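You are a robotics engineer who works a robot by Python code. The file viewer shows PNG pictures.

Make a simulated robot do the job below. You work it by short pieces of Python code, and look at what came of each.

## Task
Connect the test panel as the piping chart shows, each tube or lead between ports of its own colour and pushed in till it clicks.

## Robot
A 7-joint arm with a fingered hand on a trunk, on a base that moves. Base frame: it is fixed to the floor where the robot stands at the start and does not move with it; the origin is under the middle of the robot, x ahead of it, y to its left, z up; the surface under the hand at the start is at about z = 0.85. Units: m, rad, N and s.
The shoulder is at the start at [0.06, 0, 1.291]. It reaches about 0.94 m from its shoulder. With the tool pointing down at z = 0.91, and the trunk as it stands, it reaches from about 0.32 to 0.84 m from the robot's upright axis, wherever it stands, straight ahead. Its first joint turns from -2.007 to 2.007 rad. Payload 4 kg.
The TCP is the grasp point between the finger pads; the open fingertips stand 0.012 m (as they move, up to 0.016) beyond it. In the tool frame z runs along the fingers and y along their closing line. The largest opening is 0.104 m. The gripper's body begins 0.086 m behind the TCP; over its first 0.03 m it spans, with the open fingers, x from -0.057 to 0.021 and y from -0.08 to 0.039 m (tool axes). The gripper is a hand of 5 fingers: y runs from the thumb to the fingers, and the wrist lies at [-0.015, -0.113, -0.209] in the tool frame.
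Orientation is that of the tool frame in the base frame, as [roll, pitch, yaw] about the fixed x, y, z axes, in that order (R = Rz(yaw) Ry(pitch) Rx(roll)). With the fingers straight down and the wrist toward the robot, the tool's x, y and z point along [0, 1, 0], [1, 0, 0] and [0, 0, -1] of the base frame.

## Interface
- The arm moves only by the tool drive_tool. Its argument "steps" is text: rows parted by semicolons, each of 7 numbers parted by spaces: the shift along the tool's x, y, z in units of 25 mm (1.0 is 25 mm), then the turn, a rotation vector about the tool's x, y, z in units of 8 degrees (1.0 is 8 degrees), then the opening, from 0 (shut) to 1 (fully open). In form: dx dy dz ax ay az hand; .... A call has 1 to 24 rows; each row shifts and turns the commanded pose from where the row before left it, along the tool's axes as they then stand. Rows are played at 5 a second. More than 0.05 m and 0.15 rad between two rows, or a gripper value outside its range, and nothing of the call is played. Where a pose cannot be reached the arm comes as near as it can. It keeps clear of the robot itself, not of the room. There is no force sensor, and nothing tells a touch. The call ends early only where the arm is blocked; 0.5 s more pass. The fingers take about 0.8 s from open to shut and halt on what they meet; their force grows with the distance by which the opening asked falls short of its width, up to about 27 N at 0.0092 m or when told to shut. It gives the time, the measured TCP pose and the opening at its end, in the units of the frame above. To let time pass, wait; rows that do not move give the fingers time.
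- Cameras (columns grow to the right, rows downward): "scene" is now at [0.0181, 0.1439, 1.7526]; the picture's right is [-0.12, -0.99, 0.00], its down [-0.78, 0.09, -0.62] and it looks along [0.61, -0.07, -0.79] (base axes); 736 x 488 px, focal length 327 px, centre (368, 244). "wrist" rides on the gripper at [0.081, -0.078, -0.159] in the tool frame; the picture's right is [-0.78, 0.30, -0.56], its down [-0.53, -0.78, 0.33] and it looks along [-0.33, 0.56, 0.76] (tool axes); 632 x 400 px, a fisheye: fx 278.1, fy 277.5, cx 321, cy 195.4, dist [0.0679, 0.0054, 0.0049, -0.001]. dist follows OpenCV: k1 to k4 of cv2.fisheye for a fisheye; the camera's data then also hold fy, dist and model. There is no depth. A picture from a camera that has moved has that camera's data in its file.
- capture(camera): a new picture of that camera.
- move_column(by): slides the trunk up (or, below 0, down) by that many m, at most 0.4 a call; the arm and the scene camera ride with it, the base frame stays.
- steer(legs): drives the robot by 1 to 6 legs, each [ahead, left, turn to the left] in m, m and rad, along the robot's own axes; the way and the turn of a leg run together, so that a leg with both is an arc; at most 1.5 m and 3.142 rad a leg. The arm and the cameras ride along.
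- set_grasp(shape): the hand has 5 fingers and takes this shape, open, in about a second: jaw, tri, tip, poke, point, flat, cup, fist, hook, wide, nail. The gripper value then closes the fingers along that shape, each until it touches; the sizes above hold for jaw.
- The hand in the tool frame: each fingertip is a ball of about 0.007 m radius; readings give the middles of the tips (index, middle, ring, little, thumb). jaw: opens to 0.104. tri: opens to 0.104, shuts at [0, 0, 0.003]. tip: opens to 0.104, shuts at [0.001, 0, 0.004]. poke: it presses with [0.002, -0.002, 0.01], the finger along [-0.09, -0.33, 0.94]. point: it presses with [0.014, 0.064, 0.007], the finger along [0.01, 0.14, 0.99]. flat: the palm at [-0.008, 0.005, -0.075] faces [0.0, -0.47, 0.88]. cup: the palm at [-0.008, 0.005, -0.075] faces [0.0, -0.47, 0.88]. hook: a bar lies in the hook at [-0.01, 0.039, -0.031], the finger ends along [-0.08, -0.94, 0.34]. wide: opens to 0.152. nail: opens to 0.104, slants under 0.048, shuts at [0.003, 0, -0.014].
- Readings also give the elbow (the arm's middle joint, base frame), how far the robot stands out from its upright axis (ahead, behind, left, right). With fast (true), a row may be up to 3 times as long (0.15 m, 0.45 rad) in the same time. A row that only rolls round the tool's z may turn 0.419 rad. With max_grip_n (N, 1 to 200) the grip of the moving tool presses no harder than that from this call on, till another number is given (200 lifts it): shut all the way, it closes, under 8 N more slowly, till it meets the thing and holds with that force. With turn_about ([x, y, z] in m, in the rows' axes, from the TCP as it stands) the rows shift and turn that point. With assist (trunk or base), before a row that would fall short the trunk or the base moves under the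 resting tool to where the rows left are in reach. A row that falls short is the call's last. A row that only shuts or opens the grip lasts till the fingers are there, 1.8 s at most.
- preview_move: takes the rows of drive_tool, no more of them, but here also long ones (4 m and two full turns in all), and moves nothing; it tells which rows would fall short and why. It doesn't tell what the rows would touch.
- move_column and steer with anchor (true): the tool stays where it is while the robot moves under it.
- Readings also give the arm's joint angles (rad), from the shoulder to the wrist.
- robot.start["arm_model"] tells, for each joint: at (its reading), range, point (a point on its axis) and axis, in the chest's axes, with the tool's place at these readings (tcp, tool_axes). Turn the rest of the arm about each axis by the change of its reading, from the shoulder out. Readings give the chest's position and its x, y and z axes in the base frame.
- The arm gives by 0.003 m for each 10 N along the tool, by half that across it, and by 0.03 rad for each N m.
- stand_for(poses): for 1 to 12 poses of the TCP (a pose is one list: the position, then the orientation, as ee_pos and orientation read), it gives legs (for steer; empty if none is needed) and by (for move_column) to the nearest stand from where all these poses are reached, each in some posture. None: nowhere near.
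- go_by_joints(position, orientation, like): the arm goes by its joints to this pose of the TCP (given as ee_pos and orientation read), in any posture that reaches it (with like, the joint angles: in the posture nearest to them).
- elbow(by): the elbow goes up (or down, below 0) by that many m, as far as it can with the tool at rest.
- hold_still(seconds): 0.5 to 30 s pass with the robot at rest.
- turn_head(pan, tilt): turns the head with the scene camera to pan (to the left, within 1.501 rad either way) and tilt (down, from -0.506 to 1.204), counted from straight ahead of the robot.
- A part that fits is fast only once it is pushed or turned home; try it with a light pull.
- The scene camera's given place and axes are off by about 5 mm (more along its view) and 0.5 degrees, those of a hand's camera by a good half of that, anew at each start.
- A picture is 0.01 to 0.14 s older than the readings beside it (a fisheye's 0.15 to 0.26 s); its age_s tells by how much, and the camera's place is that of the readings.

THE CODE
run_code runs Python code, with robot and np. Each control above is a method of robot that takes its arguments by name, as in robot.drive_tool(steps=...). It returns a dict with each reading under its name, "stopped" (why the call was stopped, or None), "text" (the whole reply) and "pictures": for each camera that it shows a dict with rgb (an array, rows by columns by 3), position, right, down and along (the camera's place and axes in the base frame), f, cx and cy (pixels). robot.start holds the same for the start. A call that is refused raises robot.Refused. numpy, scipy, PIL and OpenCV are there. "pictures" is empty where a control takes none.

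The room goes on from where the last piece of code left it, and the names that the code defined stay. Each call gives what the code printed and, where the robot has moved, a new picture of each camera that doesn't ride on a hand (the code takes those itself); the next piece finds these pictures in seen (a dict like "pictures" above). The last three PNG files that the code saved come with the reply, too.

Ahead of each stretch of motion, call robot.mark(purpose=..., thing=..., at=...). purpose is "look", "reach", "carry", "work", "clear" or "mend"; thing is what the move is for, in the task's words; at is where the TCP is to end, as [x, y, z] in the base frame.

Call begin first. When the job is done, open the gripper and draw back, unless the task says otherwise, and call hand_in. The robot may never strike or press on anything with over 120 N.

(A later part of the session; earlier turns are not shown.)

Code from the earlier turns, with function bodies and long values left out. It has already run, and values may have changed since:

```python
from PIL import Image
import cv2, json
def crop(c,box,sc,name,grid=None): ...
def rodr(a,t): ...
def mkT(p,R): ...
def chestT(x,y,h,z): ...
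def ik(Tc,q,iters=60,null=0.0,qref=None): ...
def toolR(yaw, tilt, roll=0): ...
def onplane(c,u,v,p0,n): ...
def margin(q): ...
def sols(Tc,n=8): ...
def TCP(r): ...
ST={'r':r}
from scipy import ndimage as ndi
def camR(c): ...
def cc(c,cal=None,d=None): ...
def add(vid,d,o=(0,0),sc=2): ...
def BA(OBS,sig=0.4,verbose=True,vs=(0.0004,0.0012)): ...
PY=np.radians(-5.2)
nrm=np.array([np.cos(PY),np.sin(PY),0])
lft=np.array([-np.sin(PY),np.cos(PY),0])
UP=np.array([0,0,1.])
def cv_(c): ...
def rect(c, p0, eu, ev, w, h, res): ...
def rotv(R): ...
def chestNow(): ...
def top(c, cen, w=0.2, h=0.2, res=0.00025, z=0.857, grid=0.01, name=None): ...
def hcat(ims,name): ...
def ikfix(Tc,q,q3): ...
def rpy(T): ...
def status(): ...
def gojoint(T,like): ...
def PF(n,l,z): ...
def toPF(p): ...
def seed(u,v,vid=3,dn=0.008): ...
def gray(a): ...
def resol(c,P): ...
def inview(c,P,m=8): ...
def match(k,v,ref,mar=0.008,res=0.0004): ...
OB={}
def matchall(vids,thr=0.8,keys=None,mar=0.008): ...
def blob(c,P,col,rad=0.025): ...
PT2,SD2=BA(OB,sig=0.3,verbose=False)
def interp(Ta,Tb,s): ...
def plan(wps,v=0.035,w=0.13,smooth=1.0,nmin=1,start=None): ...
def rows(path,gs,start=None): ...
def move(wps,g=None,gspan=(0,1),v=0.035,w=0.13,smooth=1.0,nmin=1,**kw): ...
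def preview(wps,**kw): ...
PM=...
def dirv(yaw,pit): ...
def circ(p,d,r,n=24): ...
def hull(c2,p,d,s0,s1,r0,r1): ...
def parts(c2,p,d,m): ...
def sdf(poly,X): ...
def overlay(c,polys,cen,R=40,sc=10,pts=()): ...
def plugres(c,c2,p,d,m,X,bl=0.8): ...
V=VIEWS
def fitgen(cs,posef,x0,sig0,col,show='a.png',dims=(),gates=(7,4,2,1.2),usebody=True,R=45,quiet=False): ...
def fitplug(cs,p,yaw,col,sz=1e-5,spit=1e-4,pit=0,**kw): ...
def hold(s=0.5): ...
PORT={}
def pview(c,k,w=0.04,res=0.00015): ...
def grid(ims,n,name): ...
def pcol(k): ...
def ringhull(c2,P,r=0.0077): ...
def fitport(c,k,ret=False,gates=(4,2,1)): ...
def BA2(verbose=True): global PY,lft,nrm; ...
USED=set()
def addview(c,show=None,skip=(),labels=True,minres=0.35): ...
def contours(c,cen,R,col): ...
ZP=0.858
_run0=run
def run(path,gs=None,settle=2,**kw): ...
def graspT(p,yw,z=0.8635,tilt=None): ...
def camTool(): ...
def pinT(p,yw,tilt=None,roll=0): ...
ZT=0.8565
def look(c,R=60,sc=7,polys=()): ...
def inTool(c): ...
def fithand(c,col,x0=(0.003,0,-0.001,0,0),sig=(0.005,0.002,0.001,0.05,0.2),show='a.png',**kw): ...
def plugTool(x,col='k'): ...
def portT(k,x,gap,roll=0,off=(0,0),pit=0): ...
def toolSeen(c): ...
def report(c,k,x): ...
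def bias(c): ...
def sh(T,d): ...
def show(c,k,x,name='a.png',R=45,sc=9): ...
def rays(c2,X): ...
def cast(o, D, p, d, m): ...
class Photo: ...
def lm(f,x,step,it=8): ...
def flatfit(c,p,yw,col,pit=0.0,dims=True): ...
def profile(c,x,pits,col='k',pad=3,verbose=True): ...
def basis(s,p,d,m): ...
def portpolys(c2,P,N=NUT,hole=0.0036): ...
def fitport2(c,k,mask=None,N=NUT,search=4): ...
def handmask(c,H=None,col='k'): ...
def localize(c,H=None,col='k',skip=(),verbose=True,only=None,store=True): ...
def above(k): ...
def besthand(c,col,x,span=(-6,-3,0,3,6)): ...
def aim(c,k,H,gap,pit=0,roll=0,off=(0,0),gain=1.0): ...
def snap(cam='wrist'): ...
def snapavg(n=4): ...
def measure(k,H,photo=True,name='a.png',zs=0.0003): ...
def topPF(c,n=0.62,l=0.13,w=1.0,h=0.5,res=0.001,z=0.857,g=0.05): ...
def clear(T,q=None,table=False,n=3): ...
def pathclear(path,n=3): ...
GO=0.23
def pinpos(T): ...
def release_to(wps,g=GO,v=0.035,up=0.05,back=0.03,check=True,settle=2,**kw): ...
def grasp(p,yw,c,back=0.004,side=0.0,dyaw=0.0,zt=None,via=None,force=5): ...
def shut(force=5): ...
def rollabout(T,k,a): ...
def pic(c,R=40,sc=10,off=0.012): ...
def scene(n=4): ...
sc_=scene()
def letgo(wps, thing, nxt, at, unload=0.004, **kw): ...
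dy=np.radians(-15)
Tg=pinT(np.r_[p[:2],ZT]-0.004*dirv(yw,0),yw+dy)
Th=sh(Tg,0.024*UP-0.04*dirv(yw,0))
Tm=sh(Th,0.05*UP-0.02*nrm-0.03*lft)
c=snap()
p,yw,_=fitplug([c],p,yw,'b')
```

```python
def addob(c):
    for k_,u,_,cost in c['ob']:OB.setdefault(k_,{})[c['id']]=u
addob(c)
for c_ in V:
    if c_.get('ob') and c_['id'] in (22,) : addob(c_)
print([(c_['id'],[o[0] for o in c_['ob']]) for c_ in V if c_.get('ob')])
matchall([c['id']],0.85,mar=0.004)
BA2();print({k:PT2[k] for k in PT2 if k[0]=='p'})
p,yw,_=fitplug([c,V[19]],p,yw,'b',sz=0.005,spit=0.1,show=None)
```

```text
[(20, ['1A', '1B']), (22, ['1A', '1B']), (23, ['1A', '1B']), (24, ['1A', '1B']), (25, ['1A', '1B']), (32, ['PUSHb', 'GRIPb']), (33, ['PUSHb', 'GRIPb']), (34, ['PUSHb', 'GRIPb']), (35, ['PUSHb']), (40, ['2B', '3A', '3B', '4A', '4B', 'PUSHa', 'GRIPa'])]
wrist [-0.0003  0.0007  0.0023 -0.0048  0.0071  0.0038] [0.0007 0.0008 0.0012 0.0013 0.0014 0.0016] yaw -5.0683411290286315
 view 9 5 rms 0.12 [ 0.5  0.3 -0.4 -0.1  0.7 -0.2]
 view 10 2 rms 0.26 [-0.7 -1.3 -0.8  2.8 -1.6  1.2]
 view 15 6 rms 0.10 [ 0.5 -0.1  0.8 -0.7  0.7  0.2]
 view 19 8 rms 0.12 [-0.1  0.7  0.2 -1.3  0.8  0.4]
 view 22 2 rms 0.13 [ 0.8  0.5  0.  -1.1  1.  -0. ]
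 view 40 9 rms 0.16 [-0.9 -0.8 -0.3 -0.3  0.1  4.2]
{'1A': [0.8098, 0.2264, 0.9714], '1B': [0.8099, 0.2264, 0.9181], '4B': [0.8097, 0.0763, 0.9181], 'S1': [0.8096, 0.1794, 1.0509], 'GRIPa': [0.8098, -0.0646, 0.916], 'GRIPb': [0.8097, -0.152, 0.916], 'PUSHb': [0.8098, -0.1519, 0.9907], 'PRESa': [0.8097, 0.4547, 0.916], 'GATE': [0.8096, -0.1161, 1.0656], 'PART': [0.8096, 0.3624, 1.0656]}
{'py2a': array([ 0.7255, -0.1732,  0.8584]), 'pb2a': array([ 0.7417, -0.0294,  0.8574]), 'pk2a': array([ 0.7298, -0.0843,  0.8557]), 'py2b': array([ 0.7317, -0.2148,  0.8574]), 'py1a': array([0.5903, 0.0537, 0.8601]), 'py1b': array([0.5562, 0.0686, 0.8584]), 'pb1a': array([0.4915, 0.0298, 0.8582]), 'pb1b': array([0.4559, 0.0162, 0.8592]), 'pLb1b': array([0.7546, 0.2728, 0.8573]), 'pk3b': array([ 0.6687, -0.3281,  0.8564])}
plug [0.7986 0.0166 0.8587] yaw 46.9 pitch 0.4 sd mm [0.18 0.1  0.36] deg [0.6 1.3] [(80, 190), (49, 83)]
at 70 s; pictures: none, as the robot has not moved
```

```python
ZP=0.857
p,yw,_=fitplug([c],np.r_[p[:2],ZP],yw,'b',show=None)
def grasp(p,yw,c,back=0.004,side=0.0,dyaw=0.0,zt=None,via=None,show='a.png'):
    b=(toolSeen(c)[:3,3]-c['cmd'][:3,3]);b=np.clip(b*0.8,-0.003,0.003);b[2]=0
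    pg=np.r_[p[:2],ZT if zt is None else zt]-back*dirv(yw,0)+(side-0.001)*dirv(yw+np.pi/2,0);Tg=sh(pinT(pg,yw+dyaw),-b)
    path=plan([sh(Tg,0.014*UP if via is None else via),Tg],v=0.011,smooth=0.6);print('clear',pathclear(path))
    run(path,settle=1);c1=snap();print('pinch z %.4f'%pinpos(TCP(ST['r']))[2],ST['r']['fingertips'][0],ST['r']['fingertips'][4])
    look(c1,70,7).save(show);return Tg,c1
Tg,c1=grasp(p,yw,c,dyaw=dy,via=0.006*UP-0.016*dirv(yw,0))
```

```text
plug [0.7992 0.0164 0.857 ] yaw 46.8 pitch 0.0 sd mm [0.08 0.08 0.01] deg [0.2 0. ] [(80, 188)]
clear [(8, 'valve', 'iMCP', 5), (10, 'vbase', 'iPIP', 4), (19, 'valve', 'iPIP', 3)]
t 71.4 tcp [0.8039 0.0137 0.844 ] err mm [ 0.9 -0.8  0.6] deg [0.07 0.22 0.03] open 0.0235 q [ 0.73  1.29  0.6   1.48  0.66 -0.52 -0.33] stopped None
pinch z 0.8571 [0.0031, 0.0189, -0.0132] [0.0029, -0.019, -0.0151]
at 71 s; pictures: scene, a.png
```

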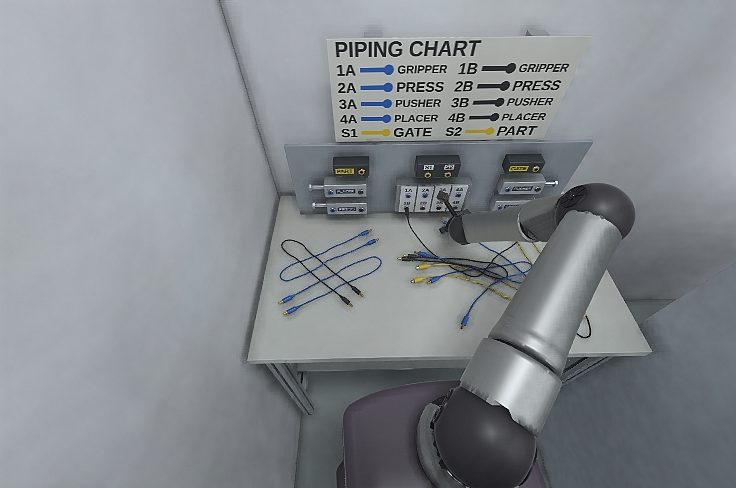

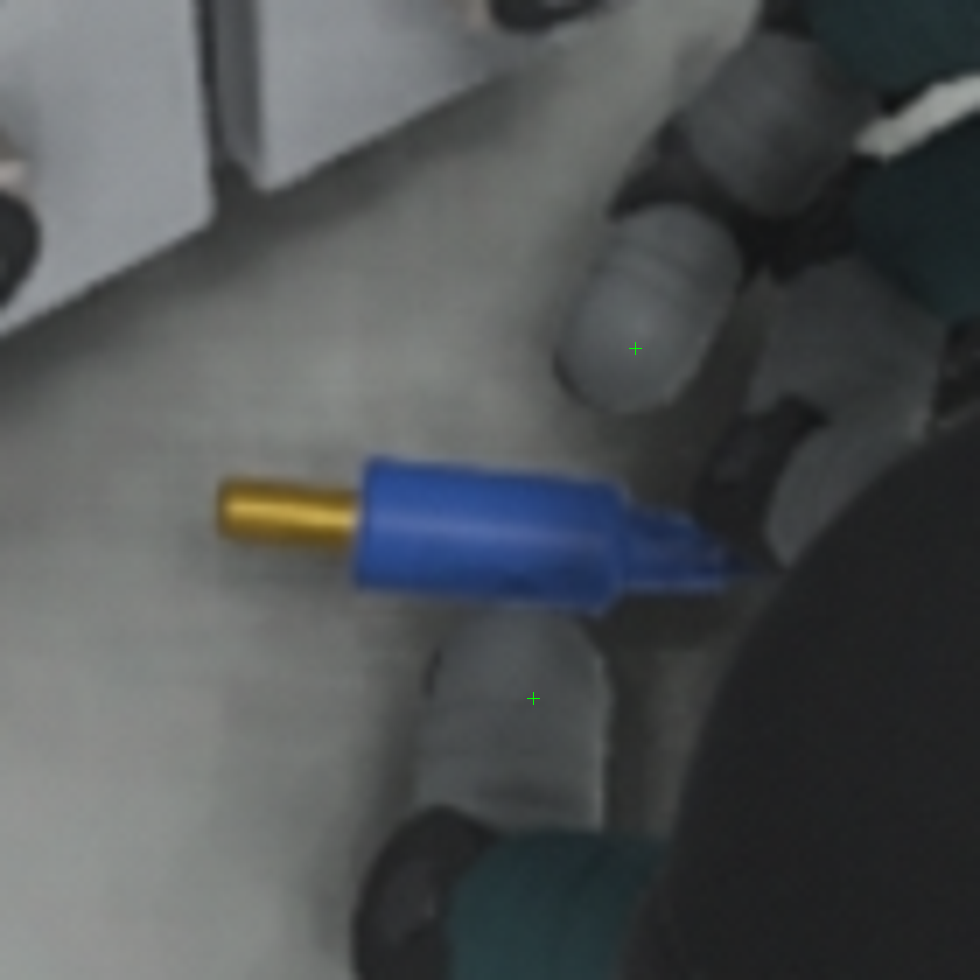

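```python
Tg=sh(Tg,0.0042*dirv(yw,0));print(clear(Tg))
run([Tg],settle=1)
shut()
def zin(col='b'): return (0.8556 if col!='y' else 0.8566)-pinpos(TCP(ST['r']))[2]
H=np.array([0.0038,0.0017,zin(),np.radians(7),np.radians(2)]);print(H)
def measure(k,H,photo=True,name='a.png',zs=0.0001):
    c=snapavg();col=pcol(k)
    x=fithand(c,col,x0=H,sig=(0.005,0.003,zs,0.2,0.15 if photo else 0.02),show=None,gates=(6,3,2,1.2));x[2]=H[2]
    if photo:x=besthand(c,col,x)
    localize(c,x,col,only=[k]+above(k));e=report(c,k,x);show(c,k,x,name);return c,x,e
k='GRIPa';Tq=portT(k,H,0.016)
Ta=sh(Tg,0.006*UP-0.02*dirv(yw,0)-0.003*nrm);Tb=sh(interp(Tg,Tq,0.5),-0.025*nrm+0.012*UP)
path=plan([Ta,Tb,Tq],v=0.018,w=0.1,smooth=0.8);print(pathclear(path),len(path))
robot.mark(purpose='carry',thing='blue tube plug to GRIPPER',at=Tq[:3,3].tolist())
run(path)
c,H,e=measure(k,H)
```

```text
[(4, 'valve', 'iMCP'), (8, 'vbase', 'iMCP'), (45, 'board', 'iPIP')]
t 72.3 tcp [0.8053 0.0174 0.8445] err mm [-0.5 -0.2  1.1] deg [0.07 0.22 0.03] open 0.0245 q [ 0.72  1.29  0.6   1.48  0.67 -0.53 -0.33] stopped None
t 73.5 tcp [0.8054 0.0174 0.8444] err mm [-0.4 -0.2  1. ] deg [0.07 0.22 0.03] open 0.0069 q [ 0.72  1.29  0.6   1.48  0.67 -0.53 -0.33] stopped None
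[0.0041, 0.0088, -0.0128] [0.0031, -0.0138, -0.0148]
[ 0.0038  0.0017 -0.0019  0.1222  0.0349]
[(9, 'vbase', 'iPIP', 0), (11, 'valve', 'iMCP', 0), (22, 'valve', 'iPIP', 1)] 12
t 76.5 tcp [ 0.7605 -0.1349  0.9056] err mm [-0.7 -0.2  0.8] deg [-0.03  0.06 -0.06] open 0.0052 q [ 0.74  1.19  0.58  1.36  1.31 -0.91 -0.39] stopped None
in hand mm [ 9.9  2.3 -1.9] yaw,pitch [ 8.4 -0.8] sd [0.1 0.1 0.1] [0.9 1.6] tip [33.5  5.8 -2.3] [(99, 113)] tips [[2.4, -9.3, 0.0], [0.5, 12.9, -0.2]]
photo {-1: 33.0, 2: 5.0, 5: 0.0, 8: 0.0, 11: 15.0} -> mm [10.2  2.7 -1.9] yaw,pitch [10.9  5.8]
loc [-0.1  0.9  0.2 -2.9  0.1 -1.1] {'PUSHa': [-0.1, 0.2], 'GRIPa': [0.1, 0.1]}
tip rel. port (n,l,z) mm [-10.9   4.1   0.4] dir yaw,pitch [3.9 3.7] seen-cmd [-1.3  2.4 -0.9] [ 0.13  0.15 -0.05]
at 77 s; pictures: scene, a.png
```

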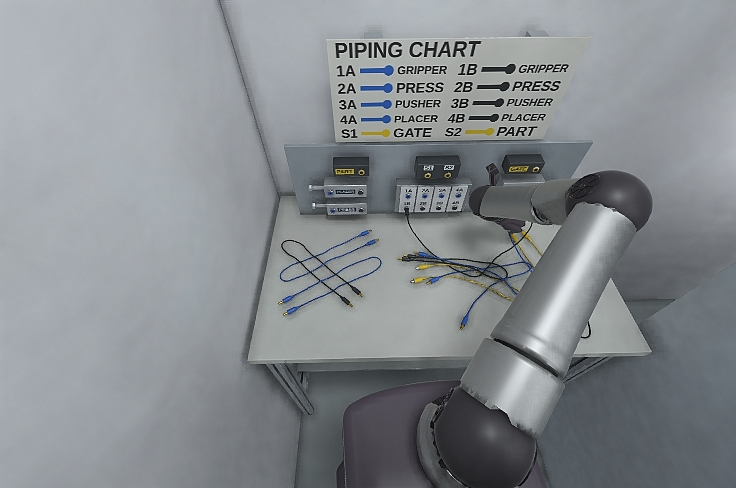

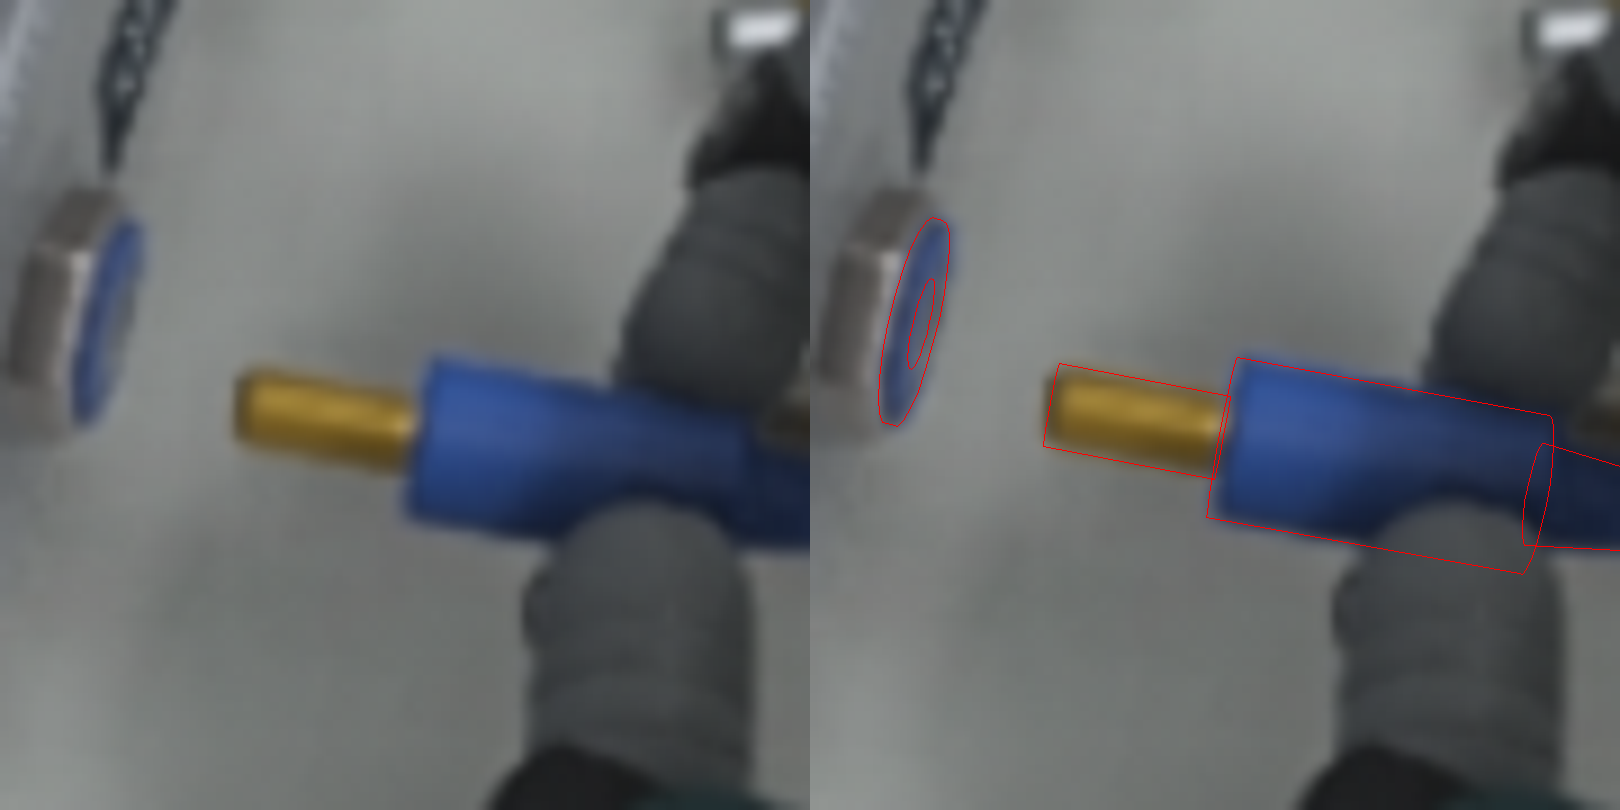

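```python
def repitch(c,H,pit,col):
    o,_=profile(c,H,[pit],col,verbose=False);return o[0][1]
H=repitch(c,H,4,'b')
print(clear(portT(k,H,-0.02)))
T1=aim(c,k,H,0.0012)
robot.mark(purpose='work',thing='blue tube plug into GRIPPER',at=T1[:3,3].tolist())
move([T1],v=0.005,w=0.04)
c,H,e=measure(k,H)
```

```text
[(14, 'GRIP', 'tIP'), (25, 'PUSH', 'tB'), (29, 'plugGRIPb', 'iPIP')]
t 77.6 tcp [ 0.7689 -0.1376  0.9062] err mm [0. 0. 0.] deg [-0.12 -0.04  0.07] open 0.0052 q [ 0.71  1.22  0.59  1.28  1.39 -0.97 -0.46] stopped None
in hand mm [10.1  3.  -1.9] yaw,pitch [8.  3.5] sd [0.2 0.1 0.1] [1.1 2.2] tip [33.7  6.3 -0.5] [(98, 104)] tips [[1.6, -8.4, 0.2], [0.5, 12.9, -0.2]]
photo {3: 12.0, 6: 12.0, 9: 4.0, 12: 0.0, 15: 15.0} -> mm [10.7  2.5 -1.9] yaw,pitch [14.4  9.5]
loc [ 0.5  1.   0.8 -0.6  3.3 -1.1] {'PUSHa': [-0.1, 0.2], 'GRIPa': [0.4, -0.1]}
tip rel. port (n,l,z) mm [-2.   0.5  2.4] dir yaw,pitch [4.4 5.5] seen-cmd [-1.1  1.2 -0.9] [-0.06  0.06  0.05]
at 78 s; pictures: scene, a.png
```

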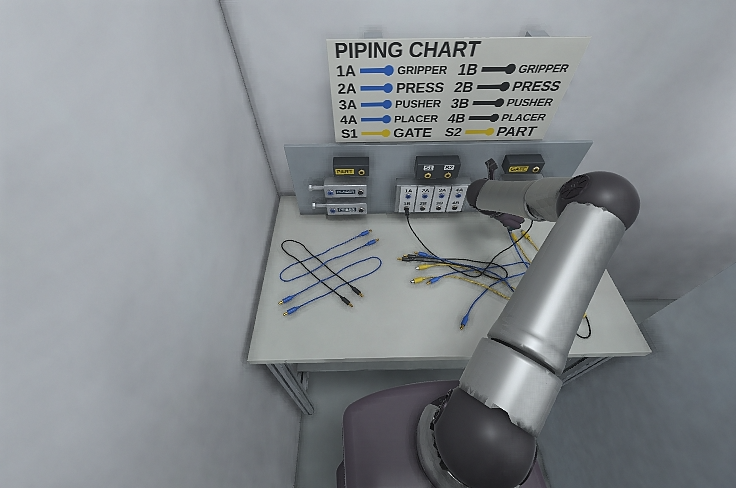

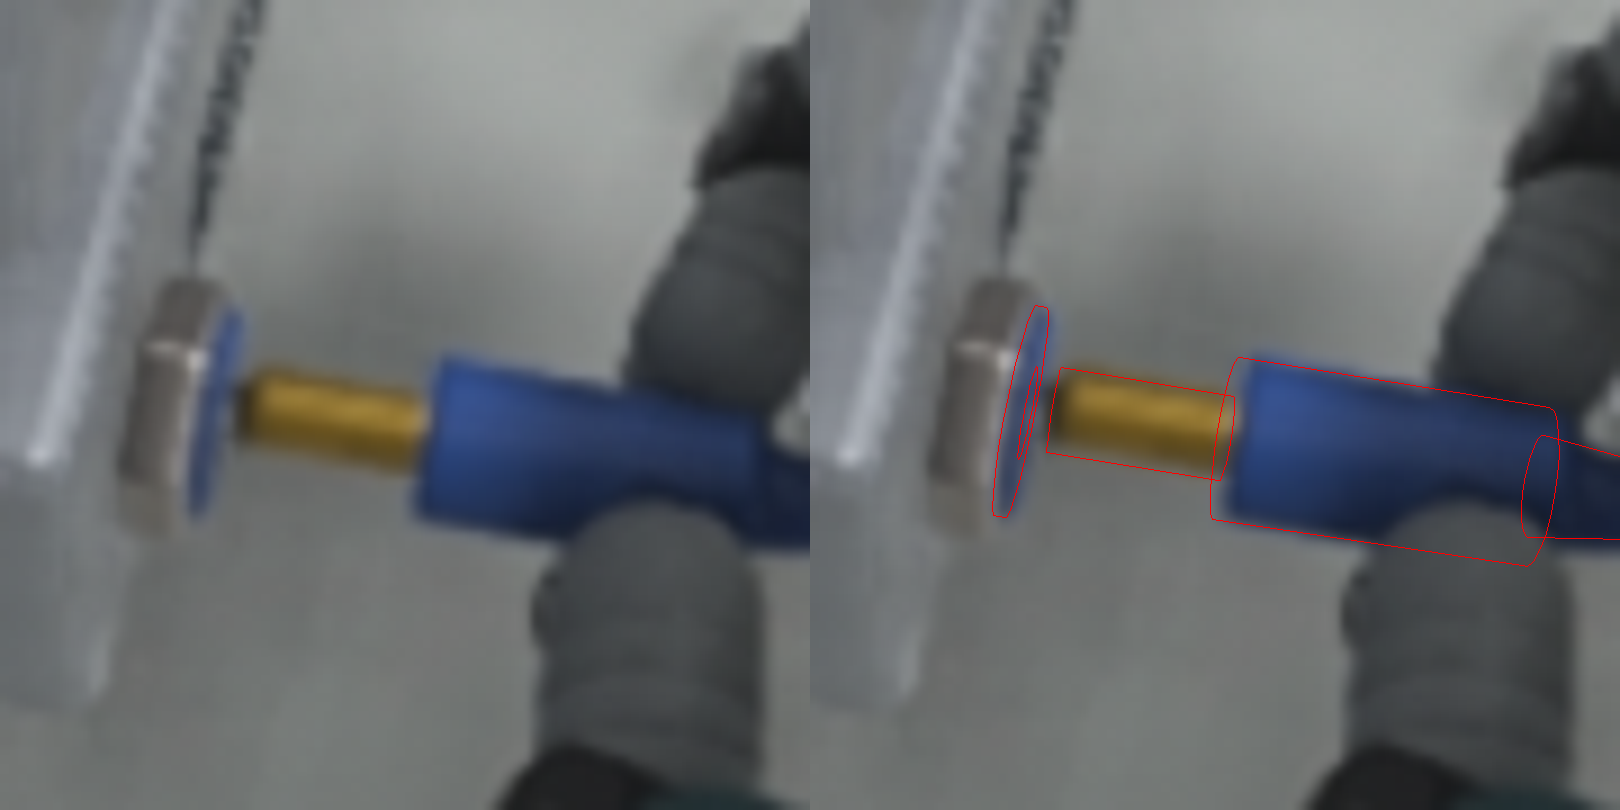

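```python
def res(s,p,d,m,sg=0.75,sc=1.25,full=False):
    B=s.basis(p,d,m);out=[];pred=[]
    for sig,T,wt in((sg,s.Y[:,None],1),(sc,s.C,0.7)):
        A=ndi.gaussian_filter(B,(sig,sig,0),mode='nearest').reshape(-1,B.shape[-1]);A=np.c_[A[:,:-1],A[:,-1:]*s.bgb]
        Ak=A[s.k];Rg=np.zeros((2,A.shape[1]));Rg[0,10]=0.5;Rg[0,0]=Rg[0,8]=-0.25;Rg[1,11]=3;Rg[1,12]=-3*0.7
        x=np.linalg.solve(Ak.T@Ak+Rg.T@Rg+1e-4*np.eye(A.shape[1]),Ak.T@T[s.k]);out+=[wt*(T[s.k]-Ak@x).ravel(),wt*(Rg@x).ravel()];pred.append(A@x)
    return pred if full else np.concatenate(out)
Photo.res=res
o,im=profile(V[c['id']-1],H,[-4,-1,2,5,8,11],'b');o,im2=profile(c,H,[-4,-1,2,5,8,11],'b');grid(im+im2,3,'b.png')
H=fithand(c,'b',x0=(0.0101,0.003,-0.0019,0.15,np.radians(3.5)),sig=(0.005,0.003,0.0001,0.2,0.005),show=None,gates=(3,2,1.2));e=report(c,k,H)
move([sh(ST['cmd'],0.006*nrm-e[1]*lft*0.7-e[2]*UP*0.7)],v=0.002)
c,H2,e=measure(k,H,photo=False)
```

```text
v 42 {-4: 83.0, -1: 29.0, 2: 6.0, 5: 0.0, 8: 25.0, 11: 46.0} rms 2.2 yaw 10.1
v 43 {-4: 96.0, -1: 35.0, 2: 0.0, 5: 4.0, 8: 27.0, 11: 42.0} rms 3.0 yaw 11.5
in hand mm [10.1  3.  -1.9] yaw,pitch [8.  3.5] sd [0.1 0.1 0.1] [0.3 0.3] tip [33.7  6.4 -0.4] [(98, 101)] tips [[1.6, -8.4, 0.2], [0.5, 12.9, -0.2]]
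tip rel. port (n,l,z) mm [-2.3 -1.6 -0.1] dir yaw,pitch [-1.9 -0.6] seen-cmd [-1.1  1.2 -0.9] [-0.06  0.06  0.05]
t 79.1 tcp [ 0.7752 -0.1363  0.9069] err mm [0.2 0.8 0.7] deg [-0.12 -0.04 -0.05] open 0.0051 q [ 0.7   1.23  0.6   1.25  1.4  -0.98 -0.47] stopped None
in hand mm [ 8.7  3.  -1.9] yaw,pitch [8.2 3.5] sd [0.2 0.1 0.1] [0.7 1.1] tip [32.3  6.4 -0.4] [(55, 115)] tips [[2.8, -8.7, -0.2], [0.5, 12.9, -0.2]]
loc [1.3 0.2 0.7 0.6 2.9 1.9] {'PUSHa': [0.2, 0.3], 'GRIPa': [-0.0, -0.5]}
tip rel. port (n,l,z) mm [ 1.7 -0.6  0.7] dir yaw,pitch [-1.8 -0.5] seen-cmd [-1.7  0.8 -0.3] [-0.17  0.04 -0.04]
at 79 s; pictures: scene, b.png, a.png
```

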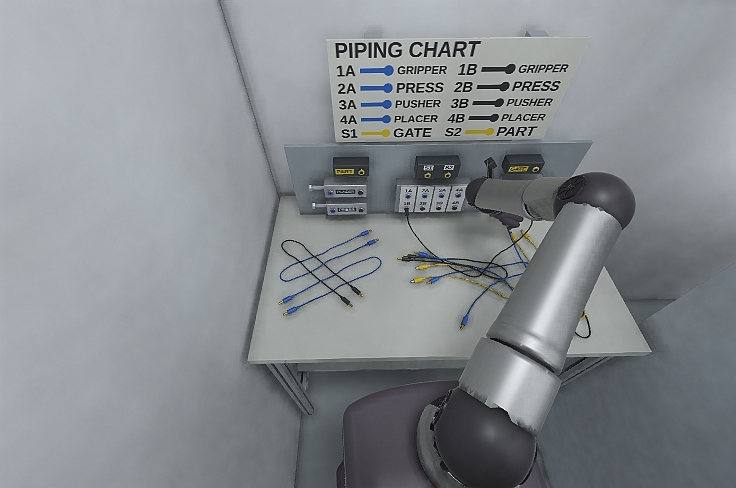

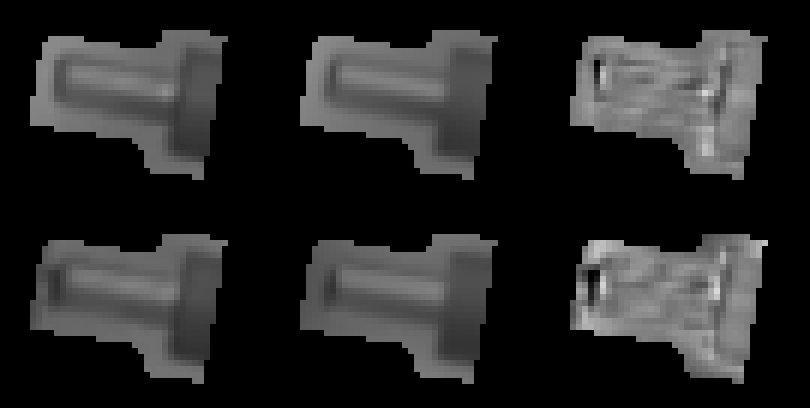

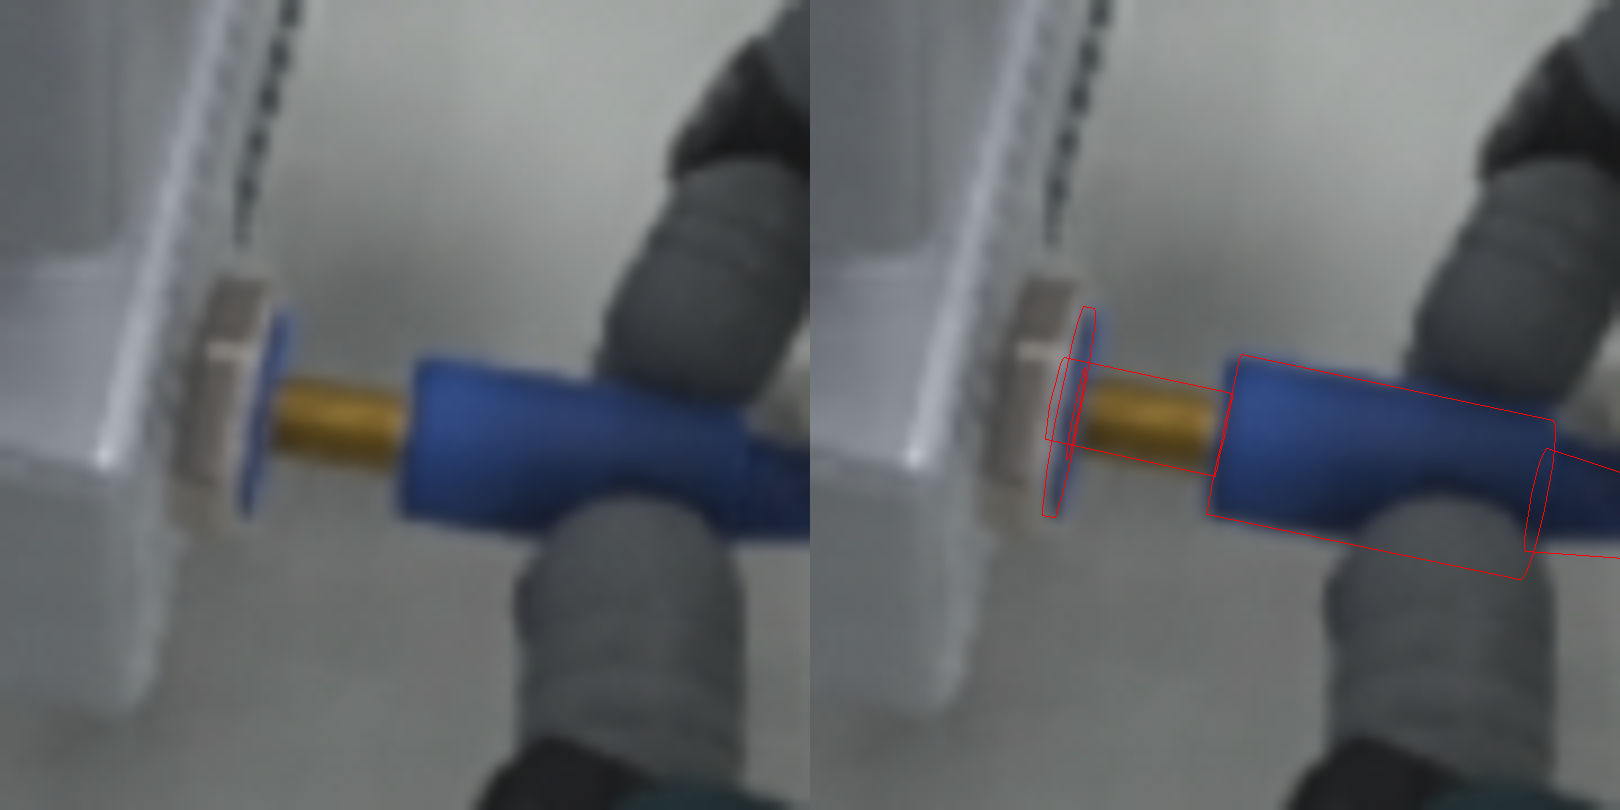

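```python
_cont1=contours
def contours(c,cen,R,col):
    pt,pb=_cont1(c,cen,R,col)
    if col=='k':return pt,pb
    x0,y0=int(cen[0])-R,int(cen[1])-R;U=4
    a=np.array(Image.fromarray(c['rgb']).crop((x0,y0,x0+2*R,y0+2*R))).astype(np.float32)
    a=cv2.GaussianBlur(cv2.resize(a,None,fx=U,fy=U,interpolation=cv2.INTER_CUBIC),(0,0),1.2)
    m=(a[...,2]-a[...,0])/(a[...,2]+a[...,0]+10)>0.19 if col=='b' else ((a[...,0]+a[...,1])/2-a[...,2])/((a[...,0]+a[...,1])/2+a[...,2]+10)>0.22
    cs,_=cv2.findContours(m.astype(np.uint8),cv2.RETR_LIST,cv2.CHAIN_APPROX_NONE);cs=[x[:,0] for x in cs if len(x)>25]
    return pt,((np.vstack(cs)+.5)/U-.5+[x0,y0])[::2] if cs else np.zeros((0,2))
H2=fithand(c,'b',x0=H2,sig=(0.005,0.003,0.0001,0.2,0.005),show=None,gates=(4,2,1.2));e=report(c,k,H2)
def pinchoff(c,k,H):
    T=toolSeen(c);tip,d=plugTool(H,pcol(k));m=PM['y' if pcol(k)=='y' else 't'];q=T[:3,:3]@(tip-d*(H[0]+m['hb']+m['lt']))+T[:3,3]
    return toPF(q)-toPF(PORT[k])
def pushhome(c,k,H,e,extra=0.0085):
    o=np.clip(pinchoff(c,k,H),-0.002,0.002);L=PM['y' if pcol(k)=='y' else 't']['lt']-e[0]+extra;print('pinch off',np.round(o*1000,1),'push',L)
    lat=-(o[1]*lft+o[2]*UP*0.5)*0.8
    run([sh(ST['cmd'],lat*0.5)]*2+plan([sh(ST['cmd'],0.004*nrm+lat),sh(ST['cmd'],L*nrm+lat)],v=0.003,smooth=0.3,start=sh(ST['cmd'],lat*0.5)),max_grip_n=200)
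    c=snapavg();pic(c).save('a.png');return c
cp=pushhome(c,k,H2,e)
```

```text
in hand mm [ 9.1  2.4 -1.9] yaw,pitch [11.6  3.4] sd [0.1 0.1 0.1] [0.3 0.3] tip [32.4  7.2 -0.5] [(58, 172)] tips [[2.8, -8.7, -0.2], [0.5, 12.9, -0.2]]
tip rel. port (n,l,z) mm [2.  0.2 0.6] dir yaw,pitch [ 1.6 -0.6] seen-cmd [-1.7  0.8 -0.3] [-0.17  0.04 -0.04]
pinch off [-2.  -0.7  1. ] push 0.018934434158319108
t 81.6 tcp [ 0.7863 -0.1375  0.9042] err mm [-7.6  0.6 -1.6] deg [-0.1   0.07 -0.05] open 0.0032 q [ 0.68  1.26  0.6   1.18  1.42 -0.99 -0.52] stopped None
at 82 s; pictures: scene, a.png
```

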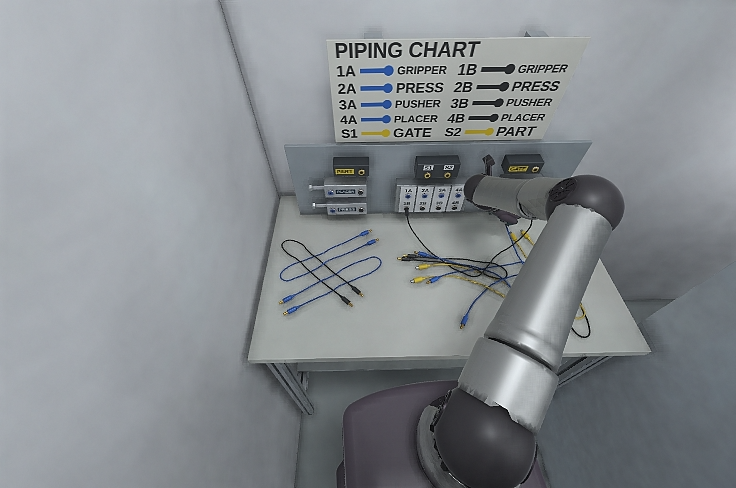

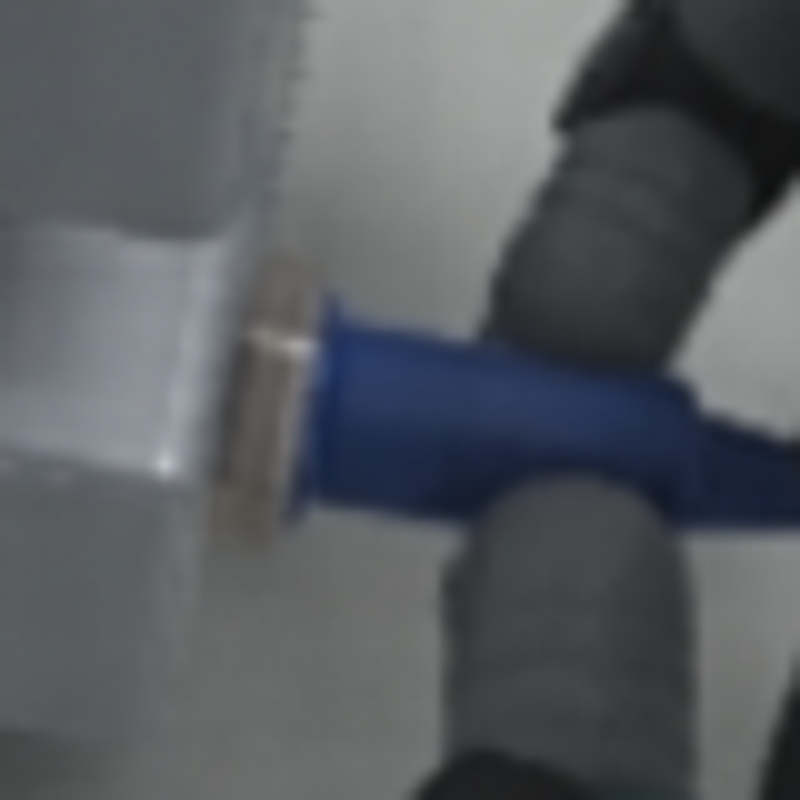

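```python
def pull(cp,d=0.0065):
    lag=(ST['cmd'][:3,3]-TCP(ST['r'])[:3,3])@nrm;n0_=TCP(ST['r'])[:3,3]@nrm
    move([sh(ST['cmd'],-(lag+d)*nrm)],v=0.005)
    c=snapavg();hcat([pic(cp),pic(c)],'a.png');print('push lag %.1f, pull lag %.1f, hand moved %.1f'%(lag*1e3,(TCP(ST['r'])[:3,3]-ST['cmd'][:3,3])@nrm*1e3,(TCP(ST['r'])[:3,3]@nrm-n0_)*1e3));return c
c=pull(cp)
sc_=scene();topPF(sc_,n=0.63,l=0.14,w=1.02,h=0.54,res=0.00065).save('b.png')
```

```text
t 83.3 tcp [ 0.7836 -0.1349  0.9042] err mm [ 3.8  2.  -1.6] deg [-0.03  0.11  0.32] open 0.0025 q [ 0.69  1.24  0.6   1.22  1.41 -0.98 -0.49] stopped None
push lag 7.6, pull lag 3.6, hand moved -2.9
at 83 s; pictures: scene, a.png, b.png
```

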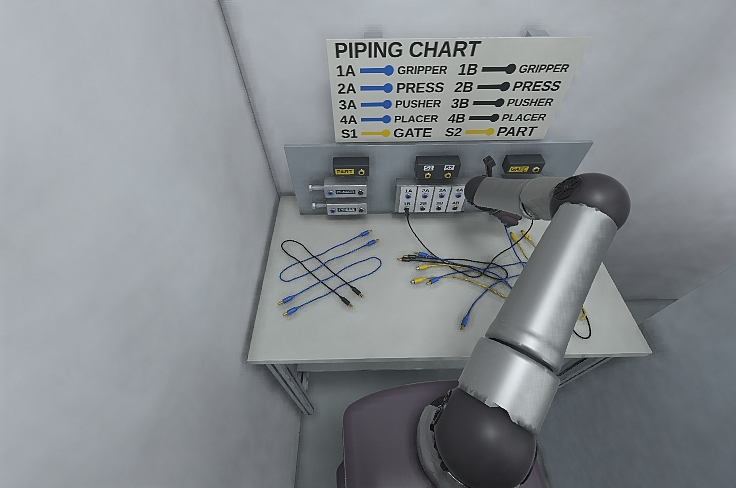

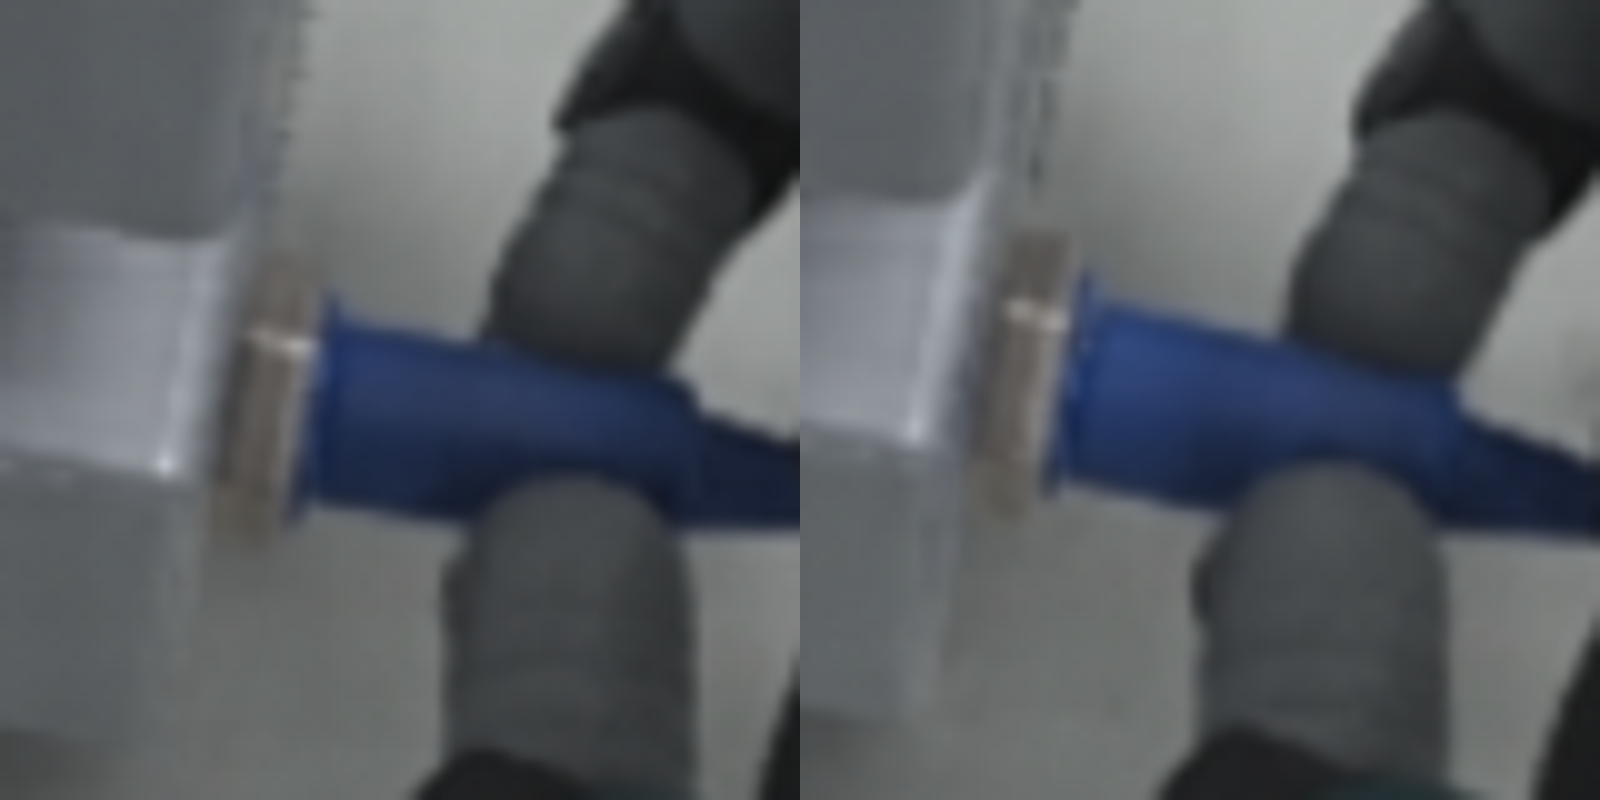

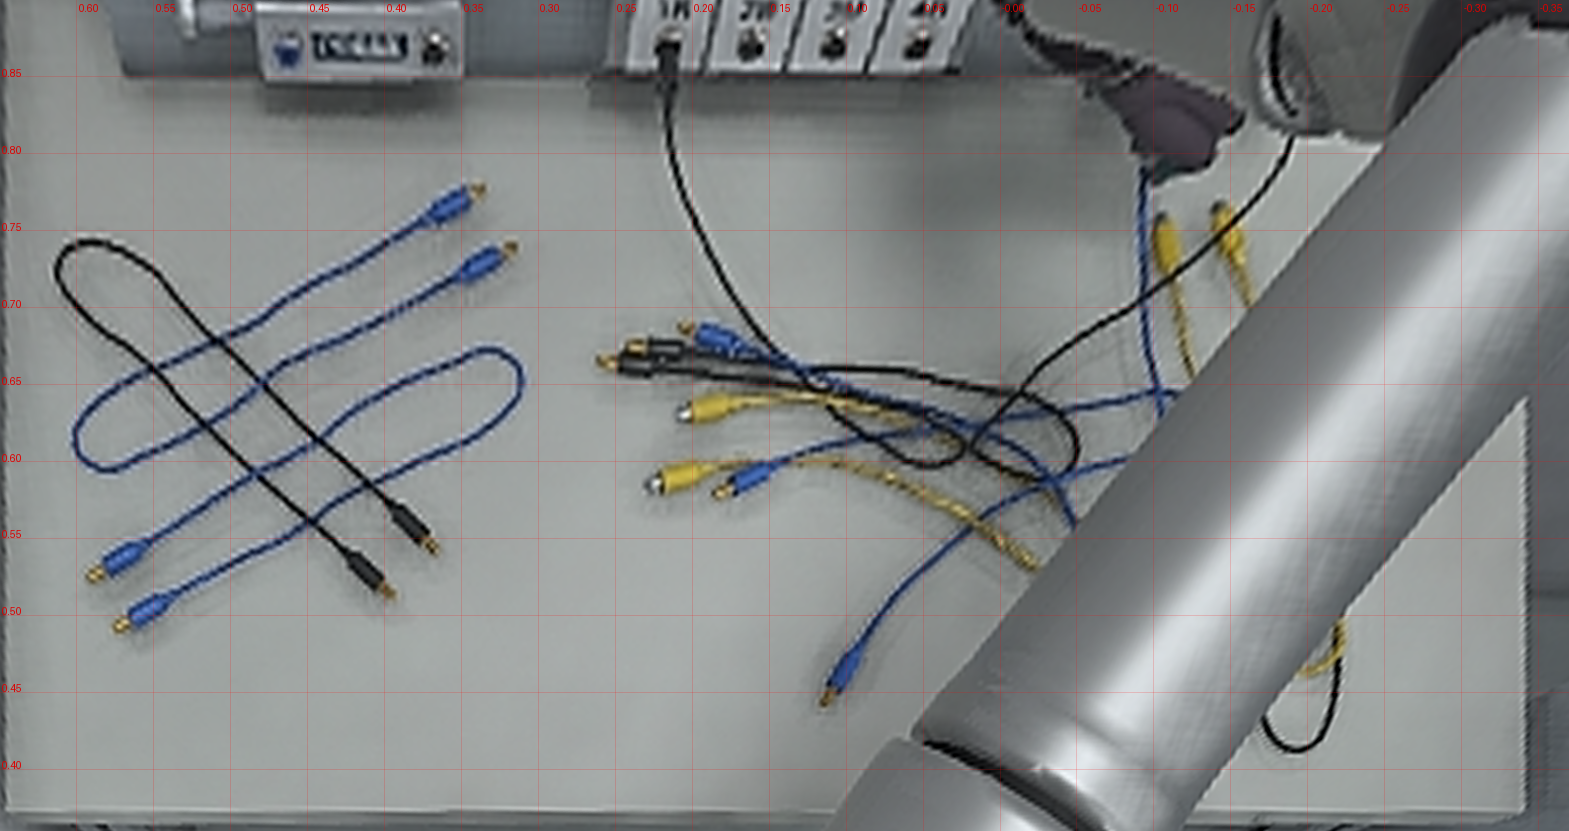

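```python
USED.add('GRIPa')
p,yw,_=fitplug([V[15]],PF(0.70,-0.224,ZP),PY-np.radians(12),'k',show=None);print(toPF(p),np.degrees(yw-PY))
def hoverT(p,yw,dyaw=0,up=0.03,back=0.012): return sh(pinT(np.r_[p[:2],ZT]-0.004*dirv(yw,0),yw+dyaw),up*UP-back*dirv(yw,0))
Th=hoverT(p,yw);Tm=sh(Th,0.075*UP+0.02*lft+0.02*nrm)
letgo([Tm,Th],'blue tube plug in GRIPPER','black tube plug',sh(Th,-0.03*UP)[:3,3],up=0.05)
c=snap();localize(c);crop(c,(0,0,632,400),2,'b.png')
p,yw,_=fitplug([c],p,yw,'k');print(toPF(p),np.degrees(yw-PY))
```

```text
plug [ 0.675  -0.2871  0.857 ] yaw -17.3 pitch -0.0 sd mm [0.18 0.16 0.01] deg [0.7 0. ] [(54, 139)]
[ 0.6977 -0.2264  0.857 ] -12.215866579464214
clear [(21, 'plugGRIPa', 'iDIP', 0), (27, 'GRIP', 'tIP', 0), (37, 'plugGRIPb', 'iPIP', 0)] 10
t 84.7 tcp [ 0.7848 -0.137   0.9056] err mm [ 1.   0.3 -0.2] deg [-0.11  0.02  0.07] open 0.0224 q [ 0.69  1.25  0.6   1.21  1.41 -0.98 -0.5 ] stopped None
t 87.5 tcp [ 0.6644 -0.2863  0.8743] err mm [-0.2 -1.9  0.9] deg [0.2  0.03 0.2 ] open 0.0239 q [ 1.02  1.23  0.5   1.35  1.15 -0.7  -0.35] stopped None
loc [-0.1 -1.   0.7 -0.9  0.6  0. ] {}
plug [ 0.6757 -0.2867  0.857 ] yaw -16.6 pitch 0.0 sd mm [0.09 0.07 0.01] deg [0.3 0. ] [(84, 159)]
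[ 0.6984 -0.2258  0.857 ] -11.522162991872591
at 87 s; pictures: scene, b.png, a.png
```

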